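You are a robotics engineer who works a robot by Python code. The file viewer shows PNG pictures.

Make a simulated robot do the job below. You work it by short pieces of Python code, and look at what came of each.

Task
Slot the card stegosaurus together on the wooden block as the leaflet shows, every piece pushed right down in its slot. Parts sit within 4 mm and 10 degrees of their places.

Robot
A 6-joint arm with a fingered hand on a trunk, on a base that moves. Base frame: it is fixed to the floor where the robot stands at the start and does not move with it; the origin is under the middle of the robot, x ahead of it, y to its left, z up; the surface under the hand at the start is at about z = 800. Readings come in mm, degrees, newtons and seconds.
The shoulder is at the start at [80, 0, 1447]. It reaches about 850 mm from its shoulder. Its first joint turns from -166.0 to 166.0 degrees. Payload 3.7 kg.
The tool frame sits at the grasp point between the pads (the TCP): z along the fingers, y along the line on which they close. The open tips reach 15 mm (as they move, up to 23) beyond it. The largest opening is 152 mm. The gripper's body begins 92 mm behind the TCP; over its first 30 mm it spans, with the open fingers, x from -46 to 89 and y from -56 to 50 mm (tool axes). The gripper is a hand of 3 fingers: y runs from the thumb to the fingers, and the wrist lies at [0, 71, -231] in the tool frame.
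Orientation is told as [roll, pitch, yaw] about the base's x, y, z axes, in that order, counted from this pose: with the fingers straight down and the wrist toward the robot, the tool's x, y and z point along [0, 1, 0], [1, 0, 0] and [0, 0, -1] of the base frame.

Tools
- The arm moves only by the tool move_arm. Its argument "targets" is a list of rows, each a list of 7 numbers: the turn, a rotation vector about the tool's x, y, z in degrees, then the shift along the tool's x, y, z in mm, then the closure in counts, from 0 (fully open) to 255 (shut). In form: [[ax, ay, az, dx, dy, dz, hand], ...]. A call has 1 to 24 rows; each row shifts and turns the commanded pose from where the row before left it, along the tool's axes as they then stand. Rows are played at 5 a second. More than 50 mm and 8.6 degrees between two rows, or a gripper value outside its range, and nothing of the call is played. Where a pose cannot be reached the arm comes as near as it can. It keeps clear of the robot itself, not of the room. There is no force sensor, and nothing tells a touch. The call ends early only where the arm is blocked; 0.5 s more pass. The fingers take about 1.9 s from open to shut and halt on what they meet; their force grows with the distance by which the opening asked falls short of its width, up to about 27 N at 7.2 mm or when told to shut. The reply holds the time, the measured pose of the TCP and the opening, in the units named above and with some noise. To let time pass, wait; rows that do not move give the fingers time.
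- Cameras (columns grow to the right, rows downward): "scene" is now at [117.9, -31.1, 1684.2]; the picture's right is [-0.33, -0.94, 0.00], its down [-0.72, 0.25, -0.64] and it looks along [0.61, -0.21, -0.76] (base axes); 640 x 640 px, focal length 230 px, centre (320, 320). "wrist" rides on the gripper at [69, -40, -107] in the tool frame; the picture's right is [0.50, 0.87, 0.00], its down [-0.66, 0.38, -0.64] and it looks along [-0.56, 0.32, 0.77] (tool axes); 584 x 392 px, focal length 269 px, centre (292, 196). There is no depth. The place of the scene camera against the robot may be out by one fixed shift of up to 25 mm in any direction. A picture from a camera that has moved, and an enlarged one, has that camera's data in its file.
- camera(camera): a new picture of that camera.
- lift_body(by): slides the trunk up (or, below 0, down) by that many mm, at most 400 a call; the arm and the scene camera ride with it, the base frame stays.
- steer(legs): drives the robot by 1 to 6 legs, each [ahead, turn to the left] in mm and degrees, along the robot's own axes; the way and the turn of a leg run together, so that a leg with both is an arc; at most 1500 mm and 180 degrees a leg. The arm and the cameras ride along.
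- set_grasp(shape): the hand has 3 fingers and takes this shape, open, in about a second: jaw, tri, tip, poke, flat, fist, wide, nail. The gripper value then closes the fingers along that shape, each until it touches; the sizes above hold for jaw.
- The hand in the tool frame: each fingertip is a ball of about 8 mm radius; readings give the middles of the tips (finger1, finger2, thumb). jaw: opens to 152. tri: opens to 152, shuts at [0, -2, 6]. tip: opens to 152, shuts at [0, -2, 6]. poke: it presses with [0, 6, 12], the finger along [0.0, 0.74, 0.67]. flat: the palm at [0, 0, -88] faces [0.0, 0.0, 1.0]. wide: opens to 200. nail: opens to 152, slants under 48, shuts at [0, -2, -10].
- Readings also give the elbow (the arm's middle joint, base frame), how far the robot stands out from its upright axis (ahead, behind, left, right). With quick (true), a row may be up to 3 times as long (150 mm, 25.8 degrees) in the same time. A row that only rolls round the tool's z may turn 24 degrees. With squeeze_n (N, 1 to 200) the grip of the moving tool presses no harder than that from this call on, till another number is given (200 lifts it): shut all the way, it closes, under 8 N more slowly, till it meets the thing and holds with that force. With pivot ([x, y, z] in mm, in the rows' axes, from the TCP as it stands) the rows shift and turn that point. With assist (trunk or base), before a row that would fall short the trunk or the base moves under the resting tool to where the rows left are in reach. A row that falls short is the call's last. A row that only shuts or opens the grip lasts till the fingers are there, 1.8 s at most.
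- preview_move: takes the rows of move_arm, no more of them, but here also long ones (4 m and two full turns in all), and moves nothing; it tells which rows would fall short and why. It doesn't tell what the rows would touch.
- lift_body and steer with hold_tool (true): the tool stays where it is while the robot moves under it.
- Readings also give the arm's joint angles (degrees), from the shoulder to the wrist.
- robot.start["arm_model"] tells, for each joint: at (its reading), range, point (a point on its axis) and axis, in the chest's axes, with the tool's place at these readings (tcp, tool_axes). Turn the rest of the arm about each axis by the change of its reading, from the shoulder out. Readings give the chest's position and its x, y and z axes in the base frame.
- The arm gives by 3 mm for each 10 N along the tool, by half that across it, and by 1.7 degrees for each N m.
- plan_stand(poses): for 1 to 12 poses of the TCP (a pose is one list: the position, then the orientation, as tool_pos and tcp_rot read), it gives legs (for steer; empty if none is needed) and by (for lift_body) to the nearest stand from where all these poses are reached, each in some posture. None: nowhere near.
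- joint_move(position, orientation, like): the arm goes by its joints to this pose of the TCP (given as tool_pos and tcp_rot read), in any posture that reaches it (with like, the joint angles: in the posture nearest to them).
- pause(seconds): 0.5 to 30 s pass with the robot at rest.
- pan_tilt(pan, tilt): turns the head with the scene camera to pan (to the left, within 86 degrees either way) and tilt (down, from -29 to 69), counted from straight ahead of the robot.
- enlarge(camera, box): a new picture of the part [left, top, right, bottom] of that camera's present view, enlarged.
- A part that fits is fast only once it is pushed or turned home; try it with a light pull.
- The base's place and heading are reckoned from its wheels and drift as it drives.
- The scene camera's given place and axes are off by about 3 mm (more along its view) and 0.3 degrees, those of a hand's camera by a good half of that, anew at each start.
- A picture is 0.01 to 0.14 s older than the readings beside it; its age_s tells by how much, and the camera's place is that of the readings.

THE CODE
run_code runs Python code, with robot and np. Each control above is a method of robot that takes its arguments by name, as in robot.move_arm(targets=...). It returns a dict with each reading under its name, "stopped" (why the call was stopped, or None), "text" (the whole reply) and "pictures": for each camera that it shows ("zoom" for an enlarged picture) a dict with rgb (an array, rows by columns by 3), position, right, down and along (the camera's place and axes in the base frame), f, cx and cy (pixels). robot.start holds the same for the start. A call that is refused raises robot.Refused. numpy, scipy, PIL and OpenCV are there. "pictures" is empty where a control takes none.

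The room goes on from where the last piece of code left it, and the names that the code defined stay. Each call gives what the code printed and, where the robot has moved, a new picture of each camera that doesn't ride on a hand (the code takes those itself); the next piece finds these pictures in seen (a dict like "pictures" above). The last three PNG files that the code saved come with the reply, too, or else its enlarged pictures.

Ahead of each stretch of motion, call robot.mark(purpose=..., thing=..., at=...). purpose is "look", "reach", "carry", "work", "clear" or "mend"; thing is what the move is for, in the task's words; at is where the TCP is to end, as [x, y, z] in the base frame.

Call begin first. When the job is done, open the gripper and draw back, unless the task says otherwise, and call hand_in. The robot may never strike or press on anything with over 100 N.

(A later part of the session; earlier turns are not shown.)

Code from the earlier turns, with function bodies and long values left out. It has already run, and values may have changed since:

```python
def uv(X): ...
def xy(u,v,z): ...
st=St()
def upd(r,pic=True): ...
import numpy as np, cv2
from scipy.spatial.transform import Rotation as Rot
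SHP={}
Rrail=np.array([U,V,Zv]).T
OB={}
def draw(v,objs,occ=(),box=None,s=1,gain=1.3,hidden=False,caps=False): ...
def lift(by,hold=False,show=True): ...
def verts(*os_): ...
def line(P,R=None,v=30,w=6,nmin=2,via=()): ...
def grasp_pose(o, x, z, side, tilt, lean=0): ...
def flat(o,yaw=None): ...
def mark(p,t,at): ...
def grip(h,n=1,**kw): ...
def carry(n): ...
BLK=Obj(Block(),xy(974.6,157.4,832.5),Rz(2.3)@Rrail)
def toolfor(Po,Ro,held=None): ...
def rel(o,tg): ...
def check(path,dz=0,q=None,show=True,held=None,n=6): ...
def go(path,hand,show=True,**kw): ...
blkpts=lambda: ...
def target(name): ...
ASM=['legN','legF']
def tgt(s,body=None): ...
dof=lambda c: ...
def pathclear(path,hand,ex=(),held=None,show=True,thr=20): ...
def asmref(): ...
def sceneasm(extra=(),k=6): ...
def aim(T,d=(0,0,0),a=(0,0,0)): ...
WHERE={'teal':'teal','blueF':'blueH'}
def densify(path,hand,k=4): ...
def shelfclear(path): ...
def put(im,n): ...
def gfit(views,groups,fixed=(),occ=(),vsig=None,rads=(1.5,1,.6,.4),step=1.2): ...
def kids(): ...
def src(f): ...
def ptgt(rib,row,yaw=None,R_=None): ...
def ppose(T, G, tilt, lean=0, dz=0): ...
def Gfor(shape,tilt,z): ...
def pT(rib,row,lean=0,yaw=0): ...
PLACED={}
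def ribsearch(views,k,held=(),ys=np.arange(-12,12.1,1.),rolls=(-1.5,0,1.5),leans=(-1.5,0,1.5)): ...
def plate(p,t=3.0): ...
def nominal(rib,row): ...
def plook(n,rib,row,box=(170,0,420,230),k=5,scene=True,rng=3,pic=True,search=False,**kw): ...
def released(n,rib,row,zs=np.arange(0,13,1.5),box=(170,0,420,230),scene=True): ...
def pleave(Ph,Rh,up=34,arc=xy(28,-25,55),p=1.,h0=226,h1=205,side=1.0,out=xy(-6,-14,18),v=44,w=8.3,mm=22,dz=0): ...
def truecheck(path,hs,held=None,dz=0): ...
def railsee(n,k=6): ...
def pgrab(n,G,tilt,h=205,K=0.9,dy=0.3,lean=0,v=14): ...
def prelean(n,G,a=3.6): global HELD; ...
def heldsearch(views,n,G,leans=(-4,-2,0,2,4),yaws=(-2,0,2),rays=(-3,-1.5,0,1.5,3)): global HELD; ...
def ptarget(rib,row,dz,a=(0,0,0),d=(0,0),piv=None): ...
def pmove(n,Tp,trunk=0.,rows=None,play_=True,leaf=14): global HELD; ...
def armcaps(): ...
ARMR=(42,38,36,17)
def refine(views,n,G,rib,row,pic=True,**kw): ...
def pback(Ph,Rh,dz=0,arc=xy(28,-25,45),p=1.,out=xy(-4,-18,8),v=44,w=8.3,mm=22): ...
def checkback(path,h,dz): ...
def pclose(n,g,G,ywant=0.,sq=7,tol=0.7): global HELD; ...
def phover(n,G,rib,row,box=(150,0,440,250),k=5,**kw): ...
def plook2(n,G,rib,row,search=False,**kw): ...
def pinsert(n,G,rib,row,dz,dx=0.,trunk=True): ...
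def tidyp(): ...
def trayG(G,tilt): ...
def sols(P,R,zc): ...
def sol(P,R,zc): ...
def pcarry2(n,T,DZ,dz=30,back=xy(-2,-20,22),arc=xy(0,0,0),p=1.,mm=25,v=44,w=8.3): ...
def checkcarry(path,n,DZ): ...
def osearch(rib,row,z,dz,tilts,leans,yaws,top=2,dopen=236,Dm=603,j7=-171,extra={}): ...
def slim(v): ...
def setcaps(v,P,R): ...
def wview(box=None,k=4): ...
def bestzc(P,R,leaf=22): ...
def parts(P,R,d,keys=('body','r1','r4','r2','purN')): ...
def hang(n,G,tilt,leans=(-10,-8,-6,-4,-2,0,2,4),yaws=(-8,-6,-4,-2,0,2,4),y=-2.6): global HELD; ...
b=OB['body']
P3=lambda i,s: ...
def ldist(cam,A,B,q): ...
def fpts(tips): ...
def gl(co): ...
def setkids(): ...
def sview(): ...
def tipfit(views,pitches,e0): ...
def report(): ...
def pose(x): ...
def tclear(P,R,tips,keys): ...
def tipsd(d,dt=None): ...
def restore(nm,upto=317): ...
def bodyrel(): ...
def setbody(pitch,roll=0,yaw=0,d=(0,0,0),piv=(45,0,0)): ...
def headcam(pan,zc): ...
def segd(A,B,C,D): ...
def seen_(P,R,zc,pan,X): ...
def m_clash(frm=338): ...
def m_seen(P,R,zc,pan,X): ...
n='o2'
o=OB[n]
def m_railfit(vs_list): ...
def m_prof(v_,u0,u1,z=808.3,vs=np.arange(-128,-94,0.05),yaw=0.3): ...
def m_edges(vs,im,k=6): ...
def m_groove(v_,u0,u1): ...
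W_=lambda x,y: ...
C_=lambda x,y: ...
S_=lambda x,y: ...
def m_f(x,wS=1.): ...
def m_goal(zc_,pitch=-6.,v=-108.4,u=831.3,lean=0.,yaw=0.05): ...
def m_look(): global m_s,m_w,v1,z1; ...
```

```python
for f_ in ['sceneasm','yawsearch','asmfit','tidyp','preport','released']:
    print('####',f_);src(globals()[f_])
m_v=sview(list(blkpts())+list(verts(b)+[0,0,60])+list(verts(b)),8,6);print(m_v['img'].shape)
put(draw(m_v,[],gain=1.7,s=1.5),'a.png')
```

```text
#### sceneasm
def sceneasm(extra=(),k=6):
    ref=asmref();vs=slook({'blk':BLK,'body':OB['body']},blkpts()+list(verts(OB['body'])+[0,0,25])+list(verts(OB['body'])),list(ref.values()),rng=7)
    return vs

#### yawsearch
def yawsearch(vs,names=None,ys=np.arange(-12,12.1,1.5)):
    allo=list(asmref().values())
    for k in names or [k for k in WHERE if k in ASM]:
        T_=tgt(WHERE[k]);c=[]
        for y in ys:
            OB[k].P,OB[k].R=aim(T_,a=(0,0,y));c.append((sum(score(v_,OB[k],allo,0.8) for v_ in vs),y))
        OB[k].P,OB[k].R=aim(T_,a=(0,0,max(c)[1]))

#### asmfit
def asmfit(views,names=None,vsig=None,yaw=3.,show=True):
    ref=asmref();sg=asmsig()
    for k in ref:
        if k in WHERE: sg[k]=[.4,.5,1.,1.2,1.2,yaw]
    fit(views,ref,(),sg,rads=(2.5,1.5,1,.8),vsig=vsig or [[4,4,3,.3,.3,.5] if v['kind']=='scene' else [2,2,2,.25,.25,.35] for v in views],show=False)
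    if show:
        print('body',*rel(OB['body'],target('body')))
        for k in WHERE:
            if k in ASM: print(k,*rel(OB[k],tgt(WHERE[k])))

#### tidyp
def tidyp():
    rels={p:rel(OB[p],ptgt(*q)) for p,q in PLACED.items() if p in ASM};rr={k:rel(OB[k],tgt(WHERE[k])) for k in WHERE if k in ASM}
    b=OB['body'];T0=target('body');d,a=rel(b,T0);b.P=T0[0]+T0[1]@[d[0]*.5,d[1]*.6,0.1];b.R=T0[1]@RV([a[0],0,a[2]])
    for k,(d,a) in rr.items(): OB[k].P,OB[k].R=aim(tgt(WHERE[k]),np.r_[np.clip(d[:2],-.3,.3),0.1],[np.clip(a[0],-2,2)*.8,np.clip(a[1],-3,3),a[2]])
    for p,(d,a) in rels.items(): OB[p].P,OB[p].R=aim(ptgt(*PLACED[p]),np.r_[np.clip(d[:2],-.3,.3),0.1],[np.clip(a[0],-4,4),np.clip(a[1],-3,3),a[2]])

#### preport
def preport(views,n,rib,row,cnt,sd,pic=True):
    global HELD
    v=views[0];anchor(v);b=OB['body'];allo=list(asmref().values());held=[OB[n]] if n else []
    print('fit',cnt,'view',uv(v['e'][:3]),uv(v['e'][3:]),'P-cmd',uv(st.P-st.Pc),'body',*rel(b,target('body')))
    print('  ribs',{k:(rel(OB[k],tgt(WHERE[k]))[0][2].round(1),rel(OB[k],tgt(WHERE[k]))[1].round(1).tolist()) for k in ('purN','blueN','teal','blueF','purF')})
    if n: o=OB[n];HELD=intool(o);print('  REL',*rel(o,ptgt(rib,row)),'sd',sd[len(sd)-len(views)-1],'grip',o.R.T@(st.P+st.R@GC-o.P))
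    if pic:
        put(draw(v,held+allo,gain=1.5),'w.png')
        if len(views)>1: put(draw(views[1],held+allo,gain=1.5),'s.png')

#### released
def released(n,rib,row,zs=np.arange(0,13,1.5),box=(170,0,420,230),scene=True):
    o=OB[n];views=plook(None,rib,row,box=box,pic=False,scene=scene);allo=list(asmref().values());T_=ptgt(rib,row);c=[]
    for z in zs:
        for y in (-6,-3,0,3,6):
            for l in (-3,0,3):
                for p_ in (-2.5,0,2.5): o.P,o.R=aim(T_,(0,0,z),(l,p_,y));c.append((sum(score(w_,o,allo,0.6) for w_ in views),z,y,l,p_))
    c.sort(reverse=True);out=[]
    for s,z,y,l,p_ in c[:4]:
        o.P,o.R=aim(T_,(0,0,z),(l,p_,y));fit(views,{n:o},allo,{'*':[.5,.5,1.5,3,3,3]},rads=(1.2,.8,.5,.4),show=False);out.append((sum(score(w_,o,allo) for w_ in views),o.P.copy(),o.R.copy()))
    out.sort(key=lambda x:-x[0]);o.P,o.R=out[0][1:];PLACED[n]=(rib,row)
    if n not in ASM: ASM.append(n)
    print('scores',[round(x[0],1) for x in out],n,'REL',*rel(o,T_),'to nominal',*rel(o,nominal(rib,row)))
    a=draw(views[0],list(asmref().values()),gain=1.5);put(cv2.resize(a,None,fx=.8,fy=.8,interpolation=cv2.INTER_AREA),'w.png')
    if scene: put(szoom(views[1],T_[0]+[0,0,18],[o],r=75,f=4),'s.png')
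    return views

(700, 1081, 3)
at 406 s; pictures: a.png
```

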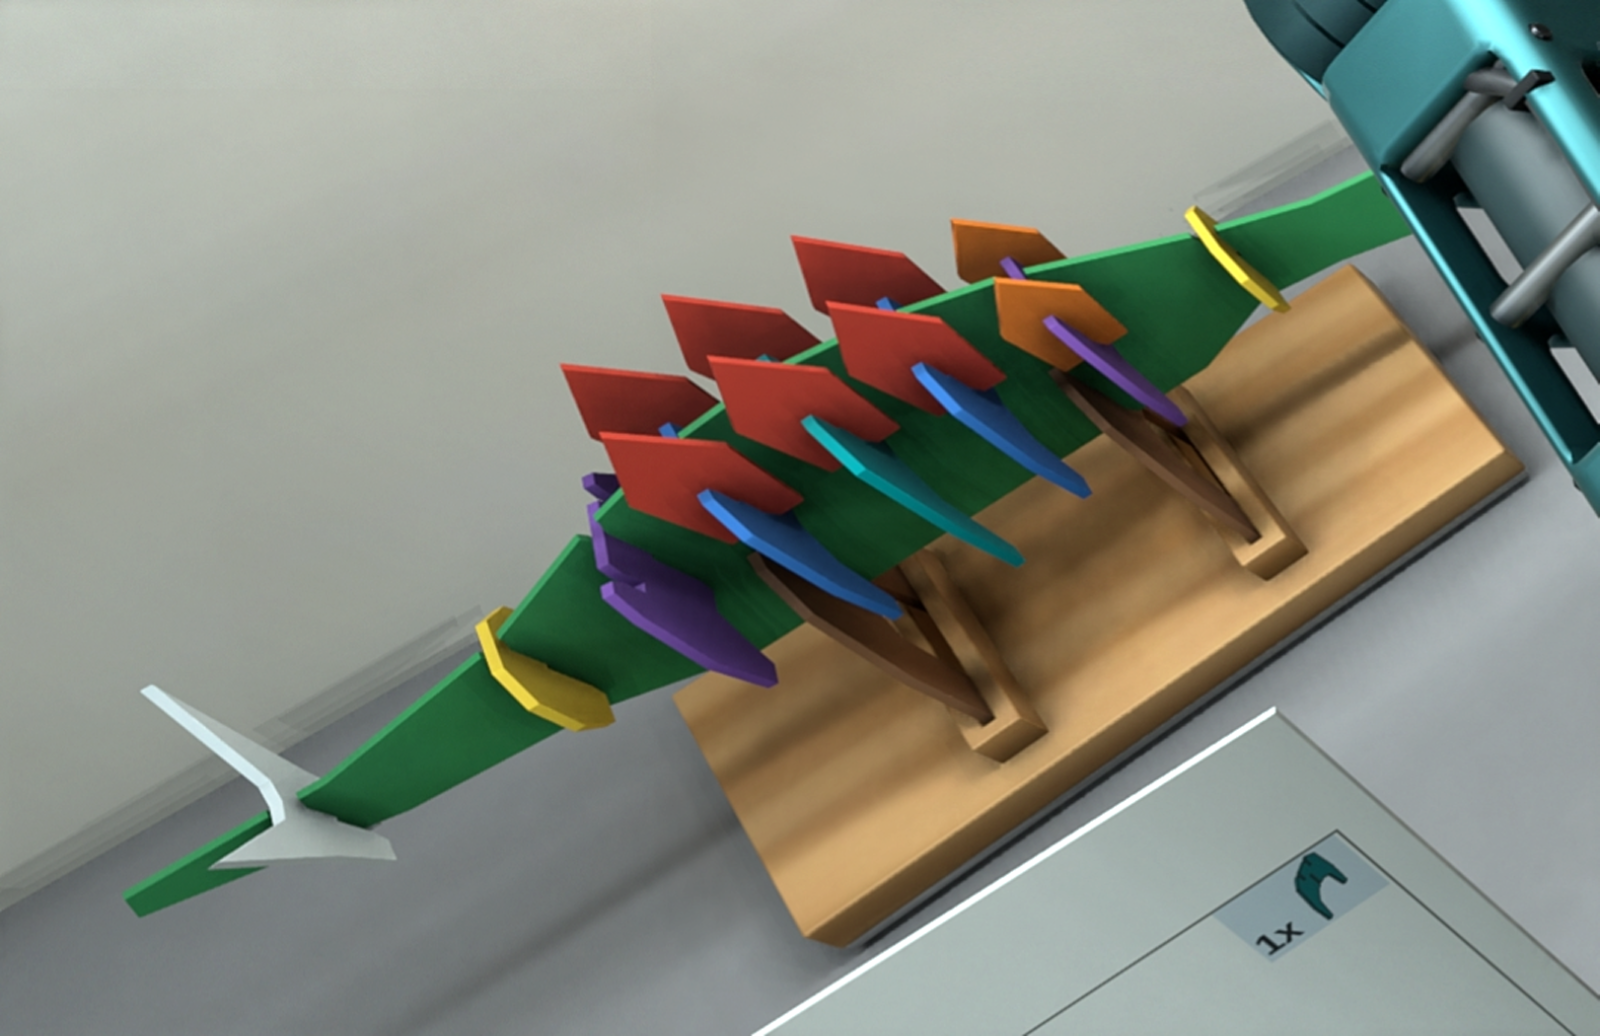

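```python
tidyp()
m_v=sceneasm()
def m_fitall(views):
    vs_g=[[2,2,2,.5,.5,.5] if w_['kind']!='scene' else [5,5,4,.4,.4,.6] for w_ in views]
    for k in [k for k in WHERE if k in ASM]: ribsearch(views,k,ys=rel(OB[k],tgt(WHERE[k]))[1][2]+np.arange(-5,5.1,1.))
    for it in range(2):
        groups=[([OB[k]],OB[k].P.copy(),OB[k].R.copy(),[.4,.4,1.,2,2,2.5]) for k in PLACED if k in ASM]
        groups+=[([OB[k]]+[OB[p] for p,q in PLACED.items() if q[0]==k and p in ASM],OB[k].P.copy(),OB[k].R.copy(),[.25,.25,.8,1,1,2]) for k in WHERE if k in ASM]
        groups+=[(kids(),b.P.copy(),b.R.copy(),[.7,.5,.7,.7,.5,.5])]+[([OB[k]],OB[k].P.copy(),OB[k].R.copy(),[.4,.4,.8,.7,.5,.5]) for k in ('legN','legF')]
        y,sd,cnt=gfit(views,groups,fixed=[BLK],vsig=vs_g,rads=(1.8,1.2,.8,.5) if it==0 else (.8,.5))
    print(cnt)
    for k in ('legN','legF','body'): print(k,*[x.round(1) for x in rel(OB[k],target(k))])
    report()
m_fitall([m_v]);put(draw(m_v,list(asmref().values()),gain=1.7,s=1.5),'a.png')
```

```text
scene shift at objects [-2.86  3.02  0.21]
(2539, 2633)
Traceback (most recent call last):
  File "code358", line 14, in <module>
    m_fitall([m_v]);put(draw(m_v,list(asmref().values()),gain=1.7,s=1.5),'a.png')
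    ~~~~~~~~^^^^^^^
  File "code358", line 12, in m_fitall
    for k in ('legN','legF','body'): print(k,*[x.round(1) for x in rel(OB[k],target(k))])
                                                                   ~~~^^^^^^^^^^^^^^^^^
  File "code36", line 16, in rel
    Po,Ro=tg;d=Ro.T@(o.P-Po);a=np.degrees(Rot.from_matrix(Ro.T@o.R).as_rotvec());return d,a
    ^^^^^
TypeError: cannot unpack non-iterable NoneType object
at 406 s; pictures: 2455_zoom.png, 2456_zoom.png, 2457_zoom.png
```

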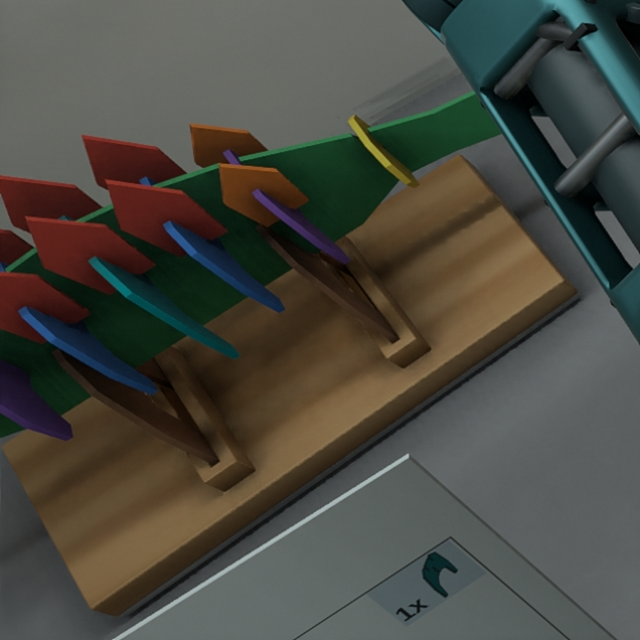

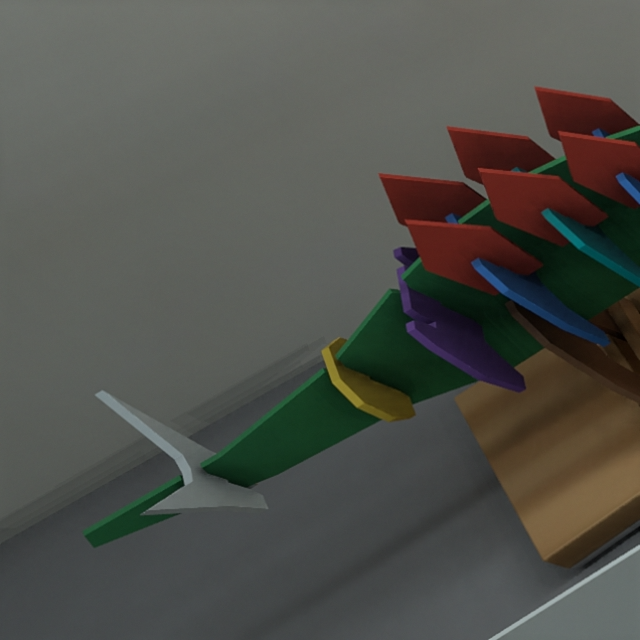

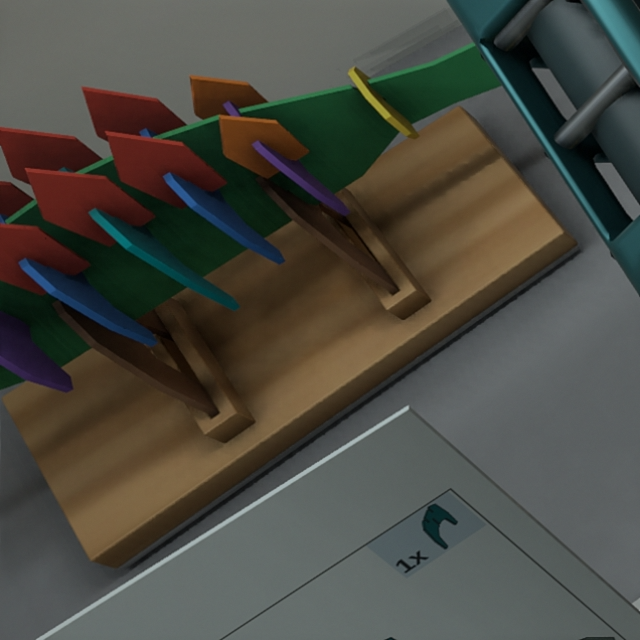

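```python
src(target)
def m_rep():
    print('body',*[x.round(1) for x in rel(b,target('body'))])
    for k in ('legN','legF'): print(k,(BLK.R.T@(OB[k].P-BLK.P)).round(1),np.degrees(Rot.from_matrix(BLK.R.T@OB[k].R).as_rotvec()).round(1),uv(OB[k].P).round(1))
    report()
m_rep();put(draw(m_v,list(asmref().values()),gain=1.7,s=1.5),'a.png')
```

```text
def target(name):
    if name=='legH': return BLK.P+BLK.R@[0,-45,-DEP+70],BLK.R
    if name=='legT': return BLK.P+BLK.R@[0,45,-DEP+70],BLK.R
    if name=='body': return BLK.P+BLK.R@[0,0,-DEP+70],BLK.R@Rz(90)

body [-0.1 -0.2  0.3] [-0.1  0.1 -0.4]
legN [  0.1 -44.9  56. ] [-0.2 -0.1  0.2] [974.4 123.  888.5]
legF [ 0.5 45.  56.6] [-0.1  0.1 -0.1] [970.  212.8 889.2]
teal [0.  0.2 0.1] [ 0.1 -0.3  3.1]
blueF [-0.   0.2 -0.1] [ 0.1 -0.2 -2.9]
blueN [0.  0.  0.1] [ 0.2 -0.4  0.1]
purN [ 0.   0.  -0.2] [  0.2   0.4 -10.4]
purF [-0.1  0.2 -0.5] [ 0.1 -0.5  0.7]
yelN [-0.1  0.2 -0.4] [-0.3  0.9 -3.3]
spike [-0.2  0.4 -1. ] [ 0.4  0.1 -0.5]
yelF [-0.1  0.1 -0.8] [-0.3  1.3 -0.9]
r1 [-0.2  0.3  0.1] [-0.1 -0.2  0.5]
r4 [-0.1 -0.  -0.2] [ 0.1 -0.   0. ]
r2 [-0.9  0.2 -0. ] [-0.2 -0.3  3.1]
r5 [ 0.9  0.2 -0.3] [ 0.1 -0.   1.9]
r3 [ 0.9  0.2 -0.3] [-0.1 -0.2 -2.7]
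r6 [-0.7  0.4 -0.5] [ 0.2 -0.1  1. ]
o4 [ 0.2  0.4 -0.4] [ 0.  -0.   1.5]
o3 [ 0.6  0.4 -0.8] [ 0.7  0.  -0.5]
at 406 s; pictures: a.png
```

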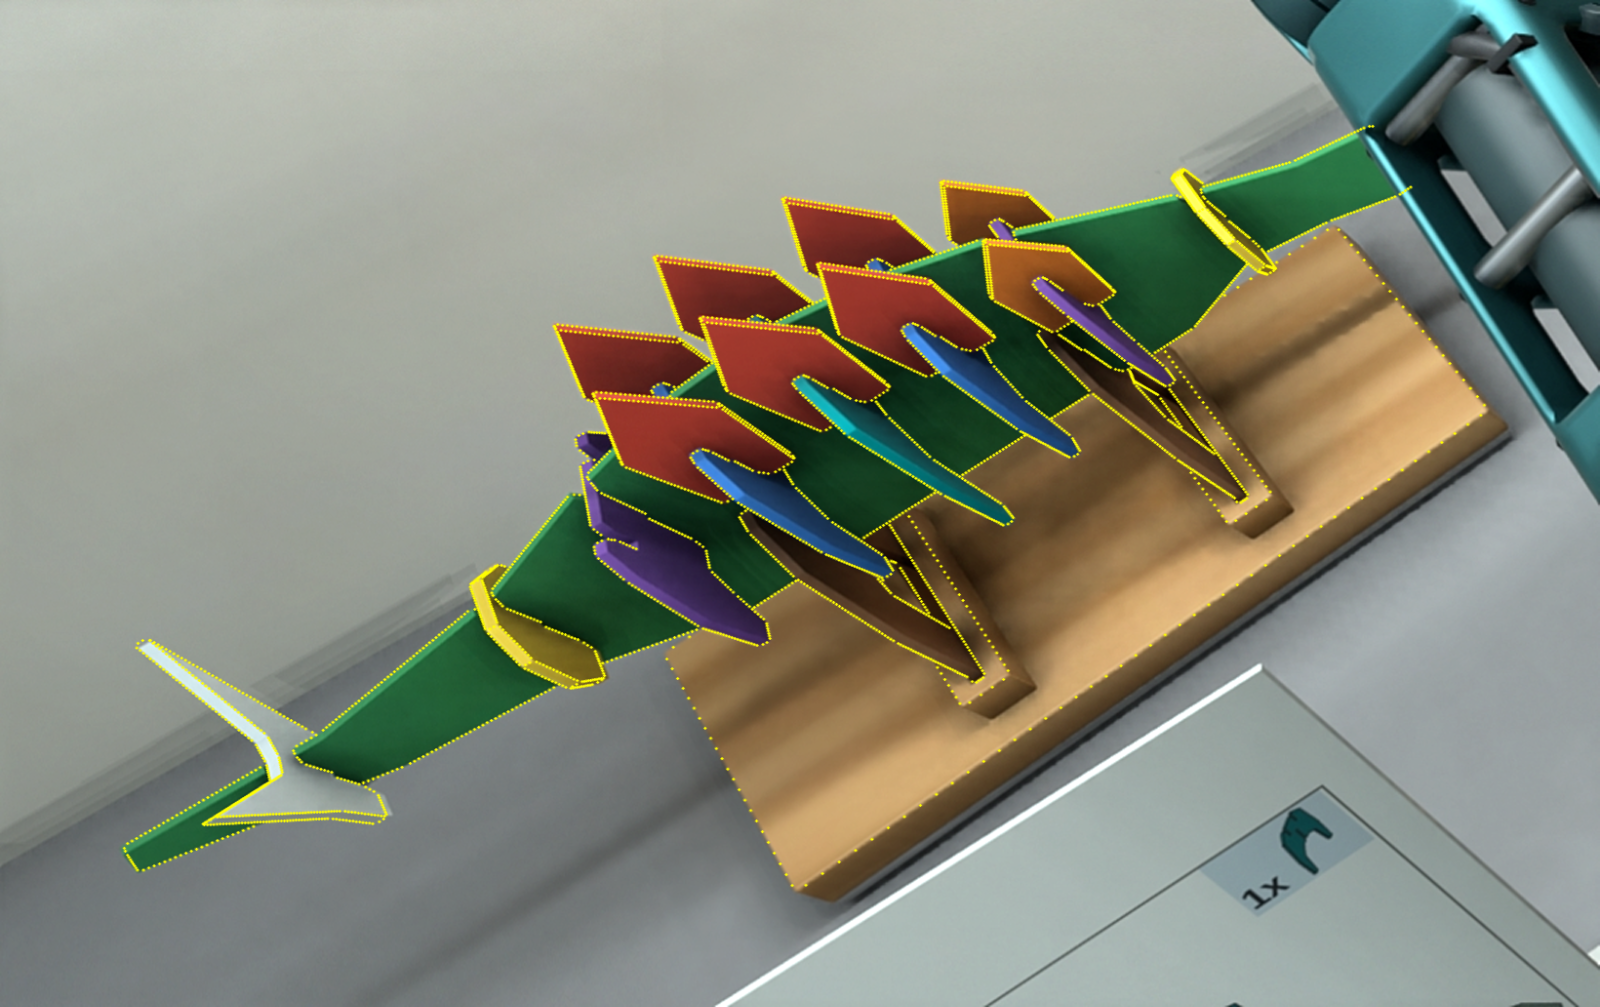

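```python
tidyp();objs={k:OB[k] for k in ASM};RIB,ROW='purN',-1
for t in (5,9,13):
  for gz in (21.5,22.5):
    m,x=Gfor(SHP['orange'],t,gz);print('tilt',t,'G',x,gz,'margin',round(m,1))
    for nm,T0 in (('now',ptgt(RIB,ROW)),('sq',nominal(RIB,ROW))):
        for y in (-6,-3):
            for lean in (3.5,):
                P,R=ppose(aim(T0,a=(0,0,y)),(x,gz),t,lean,10);b_=bestzc(P,R,24)
                print('   ',nm,'yaw',y,'lean',lean,b_ and (b_[1],[float(q) for q in b_[2][:3]]),parts(P,R,9.8,('body','r1','r4')),parts(P,R,dof(237),('body','r1','r4')))
```

```text
tilt 5 G -0.5 21.5 margin -1.0
    now yaw -6 lean 3.5 (1254, [590.4, 26.0, -151.3]) {'body': 5.1, 'r1': 3.5, 'r4': 17.2} {'body': 4.6, 'r1': 3.2, 'r4': 16.0}
    now yaw -3 lean 3.5 (1254, [589.5, 24.0, -154.9]) {'body': 5.2, 'r1': 2.7, 'r4': 17.7} {'body': 4.8, 'r1': 2.3, 'r4': 16.5}
    sq yaw -6 lean 3.5 (1260, [588.6, 25.0, -151.4]) {'body': 4.3, 'r1': 2.0, 'r4': 15.3} {'body': 3.8, 'r1': 2.4, 'r4': 14.1}
    sq yaw -3 lean 3.5 (1260, [587.7, 24.0, -155.1]) {'body': 4.4, 'r1': 1.2, 'r4': 15.8} {'body': 3.9, 'r1': 1.5, 'r4': 14.7}
tilt 5 G -0.5 22.5 margin -1.5
    now yaw -6 lean 3.5 (1254, [590.3, 26.0, -151.3]) {'body': 6.0, 'r1': 3.7, 'r4': 17.6} {'body': 5.6, 'r1': 3.3, 'r4': 16.5}
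    now yaw -3 lean 3.5 (1254, [589.3, 25.0, -154.9]) {'body': 6.1, 'r1': 2.9, 'r4': 18.1} {'body': 5.7, 'r1': 2.4, 'r4': 17.0}
    sq yaw -6 lean 3.5 (1260, [588.4, 26.0, -151.5]) {'body': 5.2, 'r1': 2.1, 'r4': 15.6} {'body': 4.7, 'r1': 2.4, 'r4': 14.6}
    sq yaw -3 lean 3.5 (1260, [587.5, 24.0, -155.1]) {'body': 5.3, 'r1': 1.3, 'r4': 16.2} {'body': 4.9, 'r1': 1.6, 'r4': 15.1}
tilt 9 G -1.0 21.5 margin -0.9
    now yaw -6 lean 3.5 (1272, [585.9, 25.0, -151.5]) {'body': 5.0, 'r1': 3.2, 'r4': 15.6} {'body': 4.5, 'r1': 3.1, 'r4': 15.2}
    now yaw -3 lean 3.5 (1272, [585.9, 25.0, -155.1]) {'body': 5.1, 'r1': 2.3, 'r4': 16.7} {'body': 4.7, 'r1': 2.1, 'r4': 15.8}
    sq yaw -6 lean 3.5 (1278, [584.4, 25.0, -151.6]) {'body': 4.2, 'r1': 1.8, 'r4': 13.3} {'body': 3.7, 'r1': 2.3, 'r4': 12.8}
    sq yaw -3 lean 3.5 (1278, [584.4, 25.0, -155.3]) {'body': 4.4, 'r1': 1.0, 'r4': 14.3} {'body': 3.8, 'r1': 1.4, 'r4': 13.8}
tilt 9 G -1.0 22.5 margin -1.4
    now yaw -6 lean 3.5 (1272, [585.7, 25.0, -151.5]) {'body': 5.9, 'r1': 3.3, 'r4': 15.9} {'body': 5.5, 'r1': 3.1, 'r4': 15.5}
    now yaw -3 lean 3.5 (1272, [585.7, 25.0, -155.2]) {'body': 6.0, 'r1': 2.5, 'r4': 17.0} {'body': 5.6, 'r1': 2.2, 'r4': 16.3}
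    sq yaw -6 lean 3.5 (1278, [584.2, 26.0, -151.7]) {'body': 5.1, 'r1': 1.8, 'r4': 13.6} {'body': 4.6, 'r1': 2.3, 'r4': 13.2}
    sq yaw -3 lean 3.5 (1278, [584.2, 25.0, -155.4]) {'body': 5.3, 'r1': 1.0, 'r4': 14.6} {'body': 4.8, 'r1': 1.4, 'r4': 14.2}
tilt 13 G -1.5 21.5 margin -0.9
    now yaw -6 lean 3.5 (1290, [582.8, 26.0, -151.8]) {'body': 5.0, 'r1': 2.8, 'r4': 13.5} {'body': 4.4, 'r1': 3.0, 'r4': 13.1}
    now yaw -3 lean 3.5 (1290, [583.8, 27.0, -155.6]) {'body': 5.1, 'r1': 1.9, 'r4': 14.5} {'body': 4.6, 'r1': 2.0, 'r4': 14.2}
    sq yaw -6 lean 3.5 (1296, [581.6, 27.0, -151.9]) {'body': 4.1, 'r1': 1.6, 'r4': 11.3} {'body': 3.5, 'r1': 2.2, 'r4': 10.7}
    sq yaw -3 lean 3.5 (1290, [581.5, 24.0, -155.9]) {'body': 4.3, 'r1': 0.8, 'r4': 12.3} {'body': 3.7, 'r1': 1.3, 'r4': 11.8}
tilt 13 G -1.5 22.5 margin -1.4
    now yaw -6 lean 3.5 (1290, [582.6, 27.0, -151.8]) {'body': 6.0, 'r1': 3.0, 'r4': 13.9} {'body': 5.4, 'r1': 3.0, 'r4': 13.4}
    now yaw -3 lean 3.5 (1284, [582.5, 24.0, -155.7]) {'body': 6.0, 'r1': 2.1, 'r4': 14.9} {'body': 5.5, 'r1': 2.1, 'r4': 14.5}
    sq yaw -6 lean 3.5 (1290, [580.3, 24.0, -152.1]) {'body': 5.0, 'r1': 1.7, 'r4': 11.7} {'body': 4.4, 'r1': 2.3, 'r4': 11.2}
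    sq yaw -3 lean 3.5 (1290, [581.2, 24.0, -155.9]) {'body': 5.2, 'r1': 0.9, 'r4': 12.6} {'body': 4.6, 'r1': 1.4, 'r4': 12.2}
at 406 s; pictures: none, as the robot has not moved
```

```python
TILT=9;Gh=(-1.0,21.4);G=trayG(Gh,TILT);print(G)
Pg,Rg_=grasp_pose(flat(o,0),*G,1,TILT);off=(st.P-st.Pc)*[.8,.8,.5];Pt=Pg-off
path=line(Pt,Rg_,v=12,w=7,via=[((st.Pc+Pt)/2+[0,0,9],Rot.from_rotvec(Rot.from_matrix(Rg_@st.Rc.T).as_rotvec()*.55).as_matrix()@st.Rc)])
rep,_=check(path,show=False);p_,h_=densify(path,200);b_,_=pathclear([(P+(st.P-st.Pc),R) for P,R in p_],200)
P,R=ppose(aim(nominal(RIB,ROW),a=(0,0,-4)),Gh,7,3.5,12);print([(pan,m_seen(P,R,1270,pan,nominal(RIB,ROW)[0]+[0,0,8])) for pan in (40,60,70,80,86)])
```

```text
(np.float64(-1.423405333359731), np.float64(23.444682841832083))
  rows 8 maxD 543.3 viol 0.0 leaf 52 wall 208 elbowz 934 jump 7
  hand {'o2': (9.4, 2, 30), 'floor': (19.4, 31, 0)} | piece 
[(40, -22), (60, -12), (70, -8), (80, -5), (86, -4)]
at 406 s; pictures: none, as the robot has not moved
```

```python
for t in (7,11,14):
    for lean in (2,4):
        for nm,T0 in (('now',ptgt(RIB,ROW)),):
            P,R=ppose(aim(T0,a=(0,0,-4)),Gh,t,lean,12);b_=bestzc(P,R,24)
            if b_: print(t,lean,b_[1],[float(q) for q in b_[2][:3]],[(pan,m_seen(P,R,b_[1],pan,T0[0]+[0,0,8])) for pan in (40,60,80)],round(shelfclear([(P+[0,0,25],R)])))
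print(ARMR)
```

```text
7 2 1248 [591.6, 26.0, -154.2] [(40, -18), (60, -9), (80, -1)] 87
7 4 1266 [585.8, 24.0, -153.8] [(40, -22), (60, -11), (80, -5)] 91
11 2 1266 [587.8, 26.0, -154.4] [(40, -8), (60, 2), (80, 9)] 89
11 4 1284 [582.9, 26.0, -154.0] [(40, -11), (60, -1), (80, 6)] 93
14 2 1278 [585.8, 26.0, -154.6] [(40, 1), (60, 10), (80, 17)] 92
14 4 1296 [581.4, 27.0, -154.3] [(40, -2), (60, 7), (80, 14)] 96
(42, 38, 36, 17)
at 406 s; pictures: none, as the robot has not moved
```

```python
TILT=14;m,x=Gfor(SHP['orange'],TILT,21.4);Gh=(x,21.4);G=trayG(Gh,TILT);print(m,Gh,G)
Pg,Rg_=grasp_pose(flat(o,0),*G,1,TILT);off=(st.P-st.Pc)*[.8,.8,.5];Pt=Pg-off
path=line(Pt,Rg_,v=12,w=7,via=[((st.Pc+Pt)/2+[0,0,8],Rot.from_rotvec(Rot.from_matrix(Rg_@st.Rc.T).as_rotvec()*.55).as_matrix()@st.Rc)])
rep,_=check(path,show=False);p_,h_=densify(path,203);b_,_=pathclear([(P+(st.P-st.Pc),R) for P,R in p_],203)
assert rep[:,4].max()==0 and rep[:,5].min()>30 and all(c[0]>6 for c in b_.values())
mark('mend','orange plate',Pg)
r=go(path,203)
g=railsee(n)
```

```text
-0.7575582915640839 (np.float64(-1.5), 21.4) (np.float64(-2.1), np.float64(23.4))
  rows 8 maxD 542.3 viol 0.0 leaf 53 wall 208 elbowz 920 jump 7
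  hand {'o2': (8.6, 4, 30), 'floor': (17.6, 31, 0)} | piece 
t 407.9 P [ 840.68 -106.41  843.86] P-cmd [ 5.55 -2.44  1.17] rot-cmd [0.17 0.35 0.22] w 32.3 tips [[19.2, 12.3, 5.8], [-19.4, 11.8, 6.4], [0.7, -24.5, 6.4]] q [4.3, 31.3, 0.0, 79.9, -39.1, -93.9, -97.3] chest [ 241.74  -14.26 1279.4 ]
o2 [ 845.29 -109.21  813.4 ] rot [-0.19  0.1   1.07] sd [0.74 0.27 0.72 0.15 0.19 0.25] [(0, 100, 108)]
grip point [-3.24 -0.9  24.61] P-cmd [ 5.55 -2.44  1.17]
at 408 s; pictures: scene, w.png
```

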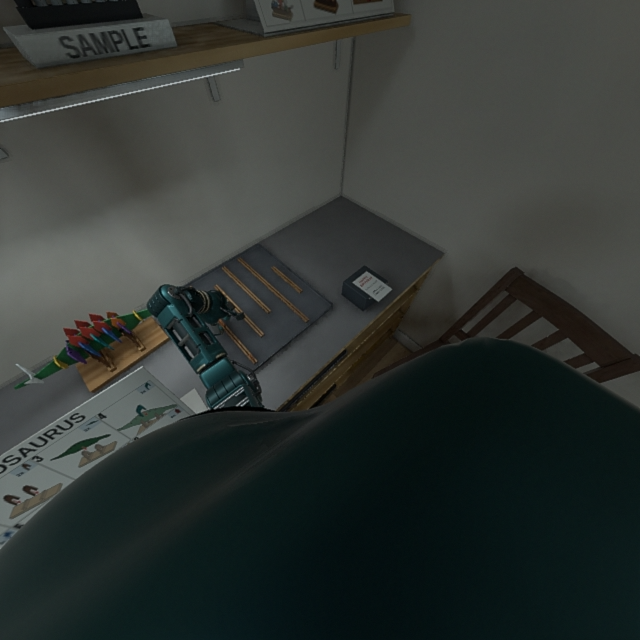

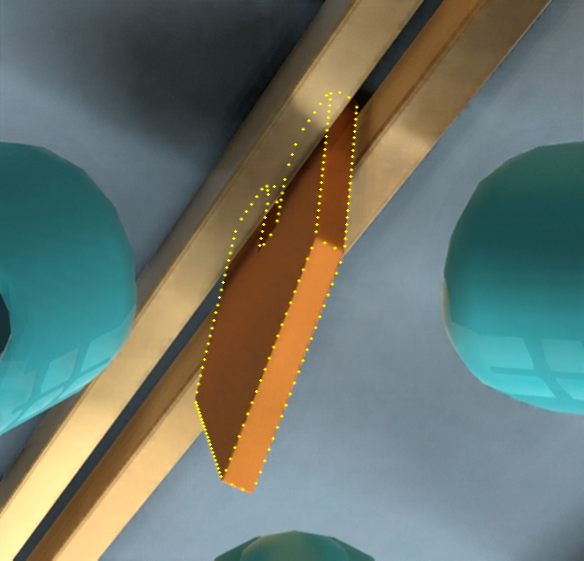

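```python
G=pclose(n,g,(-2.1,23.3),ywant=-0.4,tol=0.45);print(G,st.r['fingertips'])
```

```text
trim [ 1.14  0.5  -1.31]
t 409.8 P [ 839.97 -105.63  841.25] P-cmd [ 3.71 -2.18 -0.13] rot-cmd [0.23 0.45 0.27] w 3.8 tips [[7.3, 3.3, 4.8], [-7.3, 3.6, 6.3], [-0.2, -11.1, 6.2]] q [4.2, 31.3, 0.0, 79.5, -39.1, -93.6, -97.1] chest [ 241.64  -14.28 1279.4 ]
scores [4.01, 3.85, 3.73] grip in tool [-0.13 -2.82  5.95] turned [-1.26  0.   -1.19]
grip point [-2.21 -0.88 23.2 ] [-1.45  0.09 -0.12]
(np.float64(-0.6392684722885157), np.float64(21.650265951277845)) [[7.3, 3.3, 4.8], [-7.3, 3.6, 6.3], [-0.2, -11.1, 6.2]]
at 410 s; pictures: scene, w.png
```

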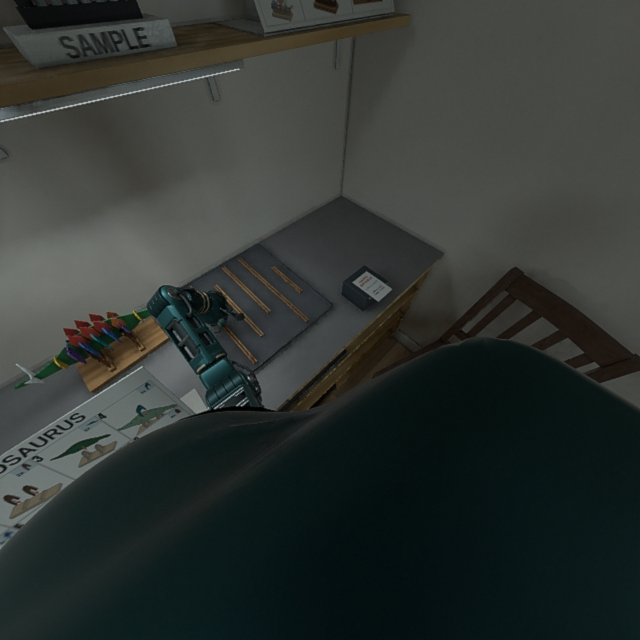

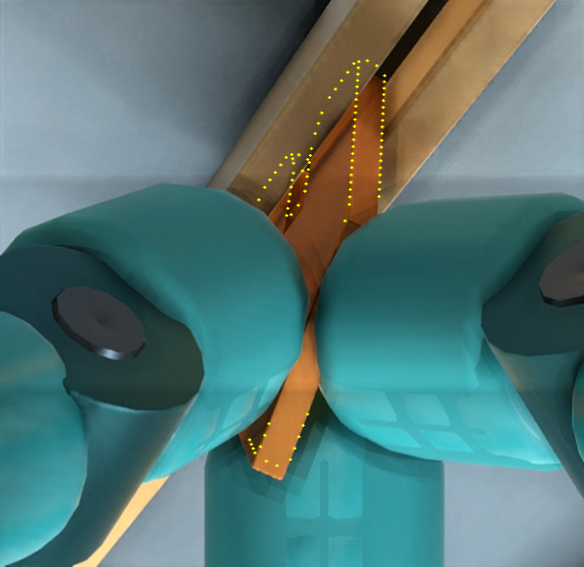

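```python
mark('carry','orange plate',toolfor(*ptarget(RIB,ROW,10,(-3,0,-4)))[0])
lift(36)
G=(-1.0,21.6);hang(n,G,TILT,leans=(-4,-2,0,2,4,6),yaws=(-4,-2,0,2,4),y=-3.0)
```

```text
t 410.9 P [ 841.94 -105.28  877.6 ] P-cmd [ 5.69 -1.83  0.23] rot-cmd [0.29 0.5  0.35] w 3.7 tips [[7.3, 3.3, 4.8], [-7.3, 3.6, 6.3], [-0.2, -11.1, 6.2]] q [4.2, 31.4, 0.0, 79.9, -39.1, -94.0, -97.4] chest [ 240.85  -13.94 1313.3 ]
grip [-1.4  -0.35 21.6 ] turned [ 0.69 -2.   -0.59] [[7.3, 3.3, 4.8], [-7.3, 3.6, 6.3], [-0.2, -11.1, 6.2]]
at 411 s; pictures: scene, w.png
```

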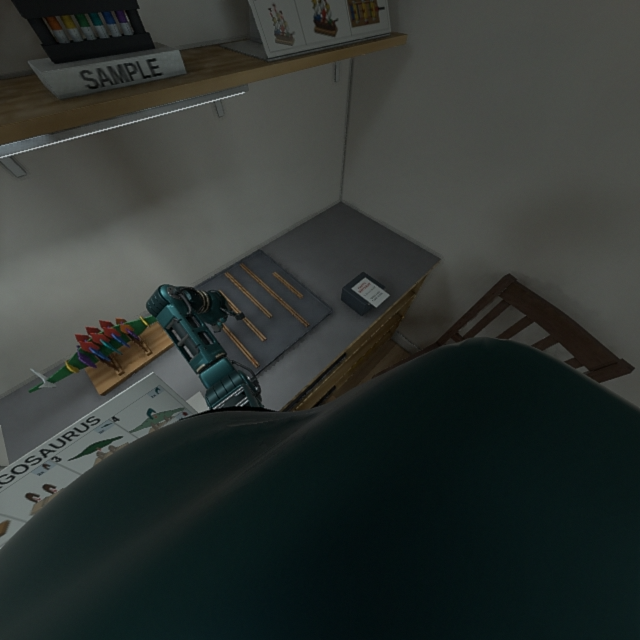

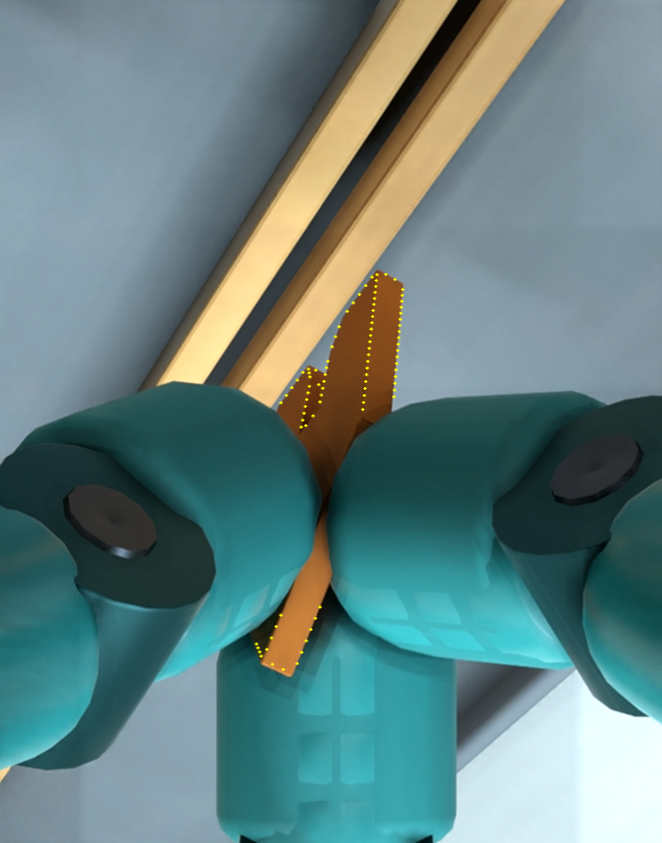

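```python
A=(-2.2,0,-5)
for T0 in (ptarget(RIB,ROW,10,A),aim(nominal(RIB,ROW),(0,0,10),A)):
    P,R=toolfor(*T0);print([(zc,[float(q) for q in sol(P,R,zc)[:3]]) for zc in (1265,1275,1285)],parts(P,R,8.4,('body','r1','r4')),parts(P,R,dof(237),('body','r1','r4')),m_seen(P,R,1278,80,T0[0]))
off=(st.P-st.Pc)*[.8,.8,0]
T=ptarget(RIB,ROW,0,A,d=(3,1));Tc=(T[0]-off,T[1])
for arc,back,p_ in ((xy(1,0,60),xy(-4,-8,32),1.1),(xy(10,0,60),xy(-6,-8,32),1.1),(xy(10,0,70),xy(-8,-8,28),1.)):
    path=pcarry2(n,Tc,0,dz=42,arc=arc,back=back,p=p_,mm=18);rep,b_,bh=checkcarry(path,n,0)
```

```text
[(1265, [584.2, 18.0, -154.1]), (1275, [585.6, 24.0, -153.9]), (1285, [587.2, 31.0, -153.7])] {'body': 4.8, 'r1': 2.1, 'r4': 14.2} {'body': 4.3, 'r1': 1.8, 'r4': 13.8} 10
[(1265, [581.8, 15.0, -154.4]), (1275, [583.2, 21.0, -154.2]), (1285, [584.8, 27.0, -154.0])] {'body': 4.0, 'r1': 0.5, 'r4': 11.8} {'body': 3.5, 'r1': 1.0, 'r4': 11.3} 9
  rows 14 maxD 582.7 viol 0.0 leaf 23 wall 86 elbowz 959 jump 6
  hand {} | piece {'r1': (13.5, 44), 'r2': (14.7, 40), 'purN': (17.6, 55), 'r3': (19.1, 36)}
[49. 42. 33. 27. 24. 23. 24. 28. 31. 37. 44. 51. 54. 55.] [ 943.  232.  998.  583.    0.   55.  107. 1093.  -19.   61.   46.   -6.  -63. -153.] shelf 53.969487296129316
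  rows 14 maxD 582.7 viol 0.0 leaf 24 wall 85 elbowz 959 jump 6
  hand {} | piece {'r2': (10.9, 39), 'r1': (12.6, 44), 'r3': (13.6, 36), 'purN': (17.6, 55)}
[49. 42. 33. 27. 24. 24. 27. 30. 34. 40. 46. 51. 53. 55.] [ 943.  232.  998.  583.    0.   55.  107. 1093.  -19.   61.   46.   -6.  -63. -153.] shelf 53.36292842874474
  rows 14 maxD 582.7 viol 0.0 leaf 27 wall 85 elbowz 959 jump 6
  hand {} | piece {'r1': (12.9, 44), 'r2': (13.1, 40), 'r3': (16.4, 36), 'purN': (17.6, 55)}
[49. 42. 35. 30. 27. 27. 29. 30. 34. 39. 43. 48. 52. 55.] [ 943.  232.  998.  583.    0.   55.  107. 1093.  -19.   61.   46.   -6.  -63. -153.] shelf 53.23494099255282
at 411 s; pictures: none, as the robot has not moved
```

```python
path=pcarry2(n,Tc,0,dz=42,arc=xy(9,0,73),back=xy(-8,-8,30),p=1.,mm=18);rep,b_,bh=checkcarry(path,n,0)
assert rep[:,4].max()==0 and rep[:,5].min()>26 and all(c[0]>12 for c in bh.values())
r=go(path,255)
r=robot.pan_tilt(pan=78,tilt=58);upd(r)
views,G=phover(n,G,RIB,ROW)
```

```text
rows 14 maxD 582.7 viol 0.0 leaf 27 wall 82 elbowz 959 jump 6
  hand {} | piece {'r1': (14.6, 55), 'r2': (15.5, 39), 'purN': (17.6, 55), 'r3': (18.8, 36)}
[49. 43. 35. 30. 28. 27. 29. 30. 34. 39. 44. 49. 52. 55.] [ 943.  232.  998.  583.    0.   55.  107. 1093.  -19.   61.   46.   -6.  -63. -153.] shelf 50.084119686097836
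t 414.2 P [ 946.61  229.15 1000.87] P-cmd [ 3.33 -2.5   3.19] rot-cmd [0.25 0.33 0.37] w 3.7 tips [[6.6, 4.0, 6.5], [-7.3, 3.6, 6.3], [-0.2, -11.1, 6.2]] q [-18.3, 61.2, 0.0, 46.0, -5.4, -63.7, -154.3] chest [ 240.59  -13.68 1313.3 ]
scene shift at objects [-2.17  5.05  1.23]
held scores [12.9, 12.9, 12.9, 12.9, 12.9, 12.9] grip [-1.73 -0.33 21.55] turned [ 0.75 -2.03 -0.16]
fit (1865, 1969) view [-1.71  1.55 -1.07] [-0.07 -0.28 -0.06] P-cmd [ 2.26 -1.69  3.59] body [-0.24 -0.11  0.23] [-0.14  0.08 -0.48]
  ribs {'purN': (np.float64(0.2), [0.3, 0.0, -10.3]), 'blueN': (np.float64(0.4), [0.2, -0.0, 0.3]), 'teal': (np.float64(0.2), [0.1, 0.2, 3.2]), 'blueF': (np.float64(0.1), [0.0, -0.2, -2.9]), 'purF': (np.float64(0.1), [0.1, -0.5, 0.7])}
  REL [ 3.46  3.19 45.85] [-1.58 -0.37 -4.19] sd [0.14 0.22 0.17 0.15 0.22 0.29] grip [-1.52 -0.25 21.32]
  to nominal [ 6.18  2.9  46.07] [-1.56 -0.63 -4.19]
at 417 s; pictures: scene, w.png
```

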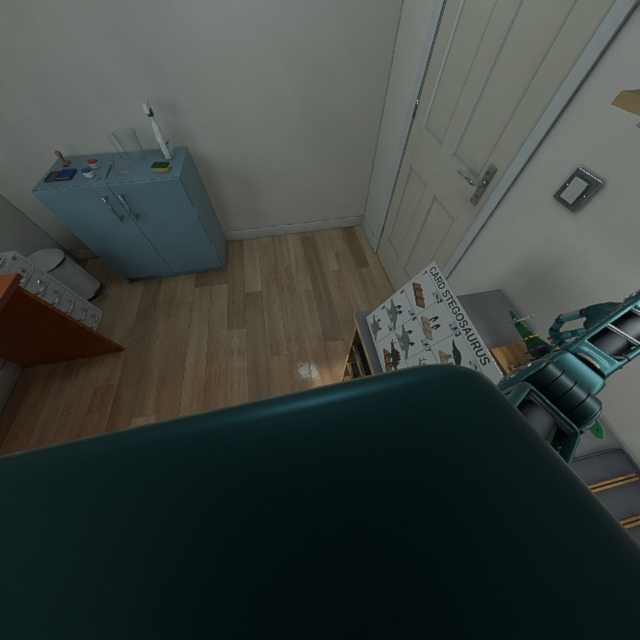

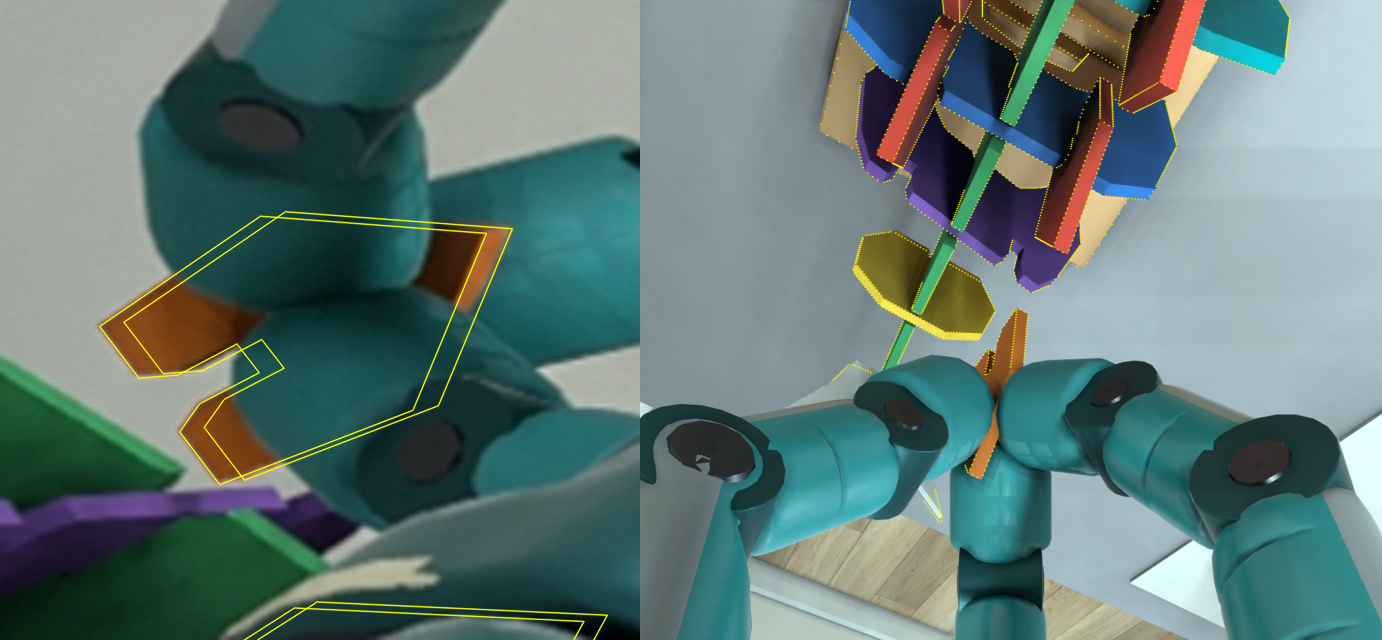

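```python
A=(-1.8,-0.3,-5)
pmove(n,ptarget(RIB,ROW,26.5,A,d=(0,-0.3)),trunk=19.3)
views=plook2(n,G,RIB,ROW,search=True)
```

```text
rows 1 maxD 584.3 viol 0.0 leaf 56 wall 103 elbowz 1095 jump 0
  shift [ 3.54 -3.13 -0.07] turn 0.8 end: D 586 margin 18.8 leaf 41 hand (8.7, 'r1', 5)
t 418.3 P [949.54 225.08 981.56] P-cmd [ 2.72 -3.44  3.25] rot-cmd [0.37 0.55 0.22] w 3.5 tips [[6.6, 4.0, 6.5], [-7.3, 3.6, 6.3], [-0.2, -11.1, 6.2]] q [-18.1, 61.8, 0.0, 44.5, -6.1, -62.8, -153.4] chest [ 241.85  -14.34 1295.1 ]
scene shift at objects [-2.3   4.9   1.33]
fit (1797, 1894) view [-1.6   1.95  0.76] [ 0.   -0.37 -0.17] P-cmd [ 1.97 -1.38  3.81] body [-0.25 -0.    0.25] [-0.34  0.07 -0.47]
  ribs {'purN': (np.float64(0.1), [0.2, 0.0, -10.4]), 'blueN': (np.float64(0.6), [0.3, 0.0, 0.3]), 'teal': (np.float64(0.1), [0.1, 0.1, 3.1]), 'blueF': (np.float64(0.1), [0.0, -0.2, -2.9]), 'purF': (np.float64(0.1), [0.1, -0.5, 0.7])}
  REL [ 0.2  -0.32 26.91] [-1.33 -0.17 -5.2 ] sd [0.13 0.19 0.15 0.15 0.21 0.25] grip [-1.44 -0.21 21.2 ]
  to nominal [ 3.02 -0.61 27.06] [-1.31 -0.38 -5.2 ]
at 418 s; pictures: scene, w.png
```

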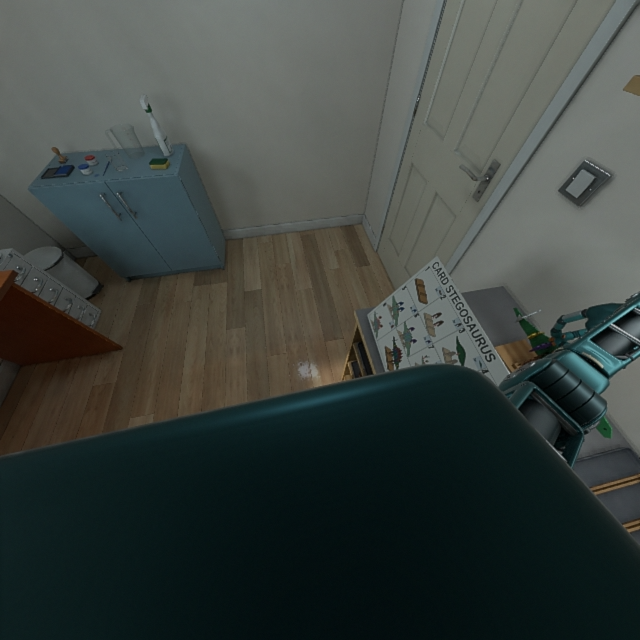

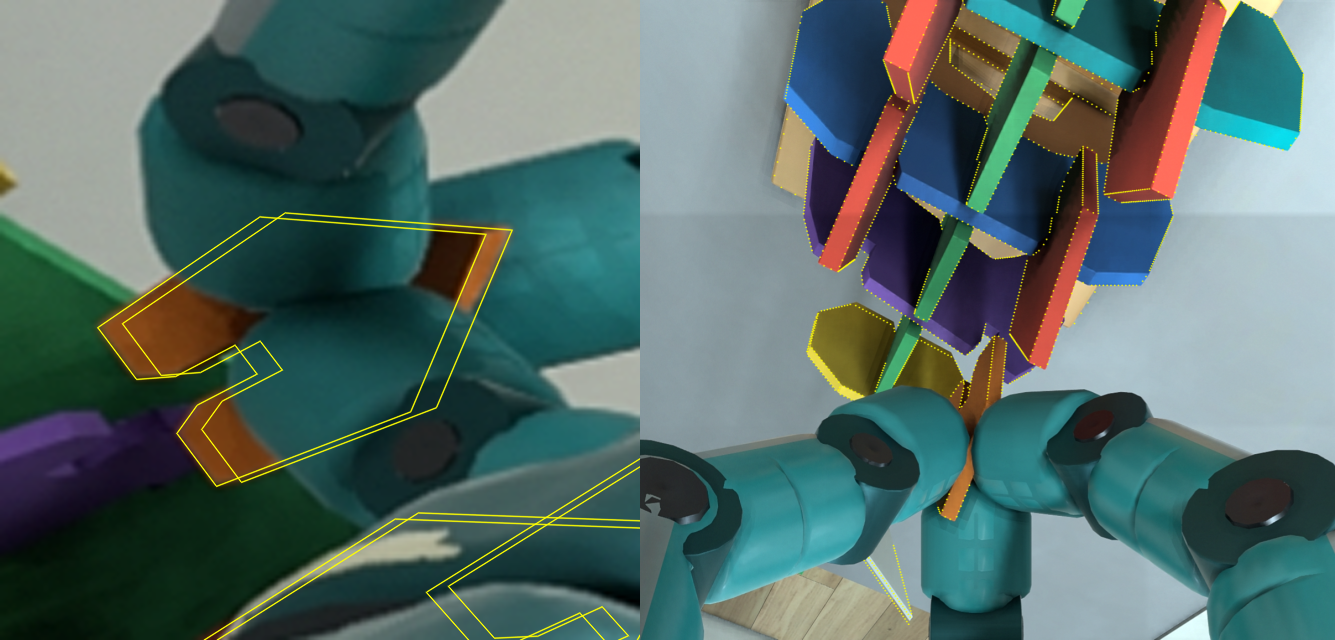

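```python
for dz_,dx_ in ((8,0),(8,-3.2),(7,-3.2),(8,-4)):
    P,R=toolfor(*ptarget(RIB,ROW,dz_,(-1.3,-0.2,-5.2),d=(dx_,0)));print(dz_,dx_,[float(q) for q in sol(P,R,st.chest[2]-19)[:3]],parts(P,R,8.4,('body','r1','r4')),parts(P,R,dof(237),('body','r1','r4')))
mark('work','orange plate',st.P-[0,0,18.5])
lift(-18.3);carry(n)
views=plook2(n,G,RIB,ROW,search=True)
```

```text
8 0 [584.3, 22.0, -152.9] {'body': 2.5, 'r1': 2.0, 'r4': 12.7} {'body': 1.9, 'r1': 2.5, 'r4': 12.4}
8 -3.2 [583.4, 20.0, -153.3] {'body': 1.6, 'r1': 0.3, 'r4': 9.7} {'body': 0.9, 'r1': 1.1, 'r4': 9.4}
7 -3.2 [583.5, 20.0, -153.3] {'body': 0.7, 'r1': 0.3, 'r4': 9.5} {'body': 0.0, 'r1': 1.2, 'r4': 9.1}
8 -4 [583.1, 20.0, -153.4] {'body': 1.3, 'r1': -0.1, 'r4': 9.0} {'body': 0.7, 'r1': 0.9, 'r4': 8.7}
t 419.2 P [949.92 226.96 963.59] P-cmd [ 3.11 -1.56  3.58] rot-cmd [0.34 0.52 0.15] w 3.5 tips [[6.6, 4.0, 6.5], [-7.3, 3.6, 6.3], [-0.2, -11.1, 6.2]] q [-18.1, 61.9, 0.0, 44.6, -6.1, -63.0, -153.4] chest [ 242.6   -13.98 1275.2 ]
scene shift at objects [-2.54  4.98  1.2 ]
fit (1753, 1887) view [-2.78  0.09  0.03] [ 0.04 -0.57 -0.27] P-cmd [ 1.67 -1.26  3.35] body [-0.24  0.25  0.28] [-0.57  0.18 -0.71]
  ribs {'purN': (np.float64(0.1), [0.4, -0.0, -10.2]), 'blueN': (np.float64(0.8), [0.5, 0.2, 0.3]), 'teal': (np.float64(0.1), [0.2, 0.1, 3.2]), 'blueF': (np.float64(0.1), [0.0, -0.2, -2.8]), 'purF': (np.float64(0.1), [0.1, -0.5, 0.7])}
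  REL [ 0.09 -0.28  8.44] [-1.24 -0.08 -5.04] sd [0.12 0.2  0.15 0.17 0.22 0.31] grip [-1.34 -0.18 21.1 ]
  to nominal [ 2.86 -0.5   8.58] [-1.3  -0.46 -5.04]
at 419 s; pictures: scene, w.png
```

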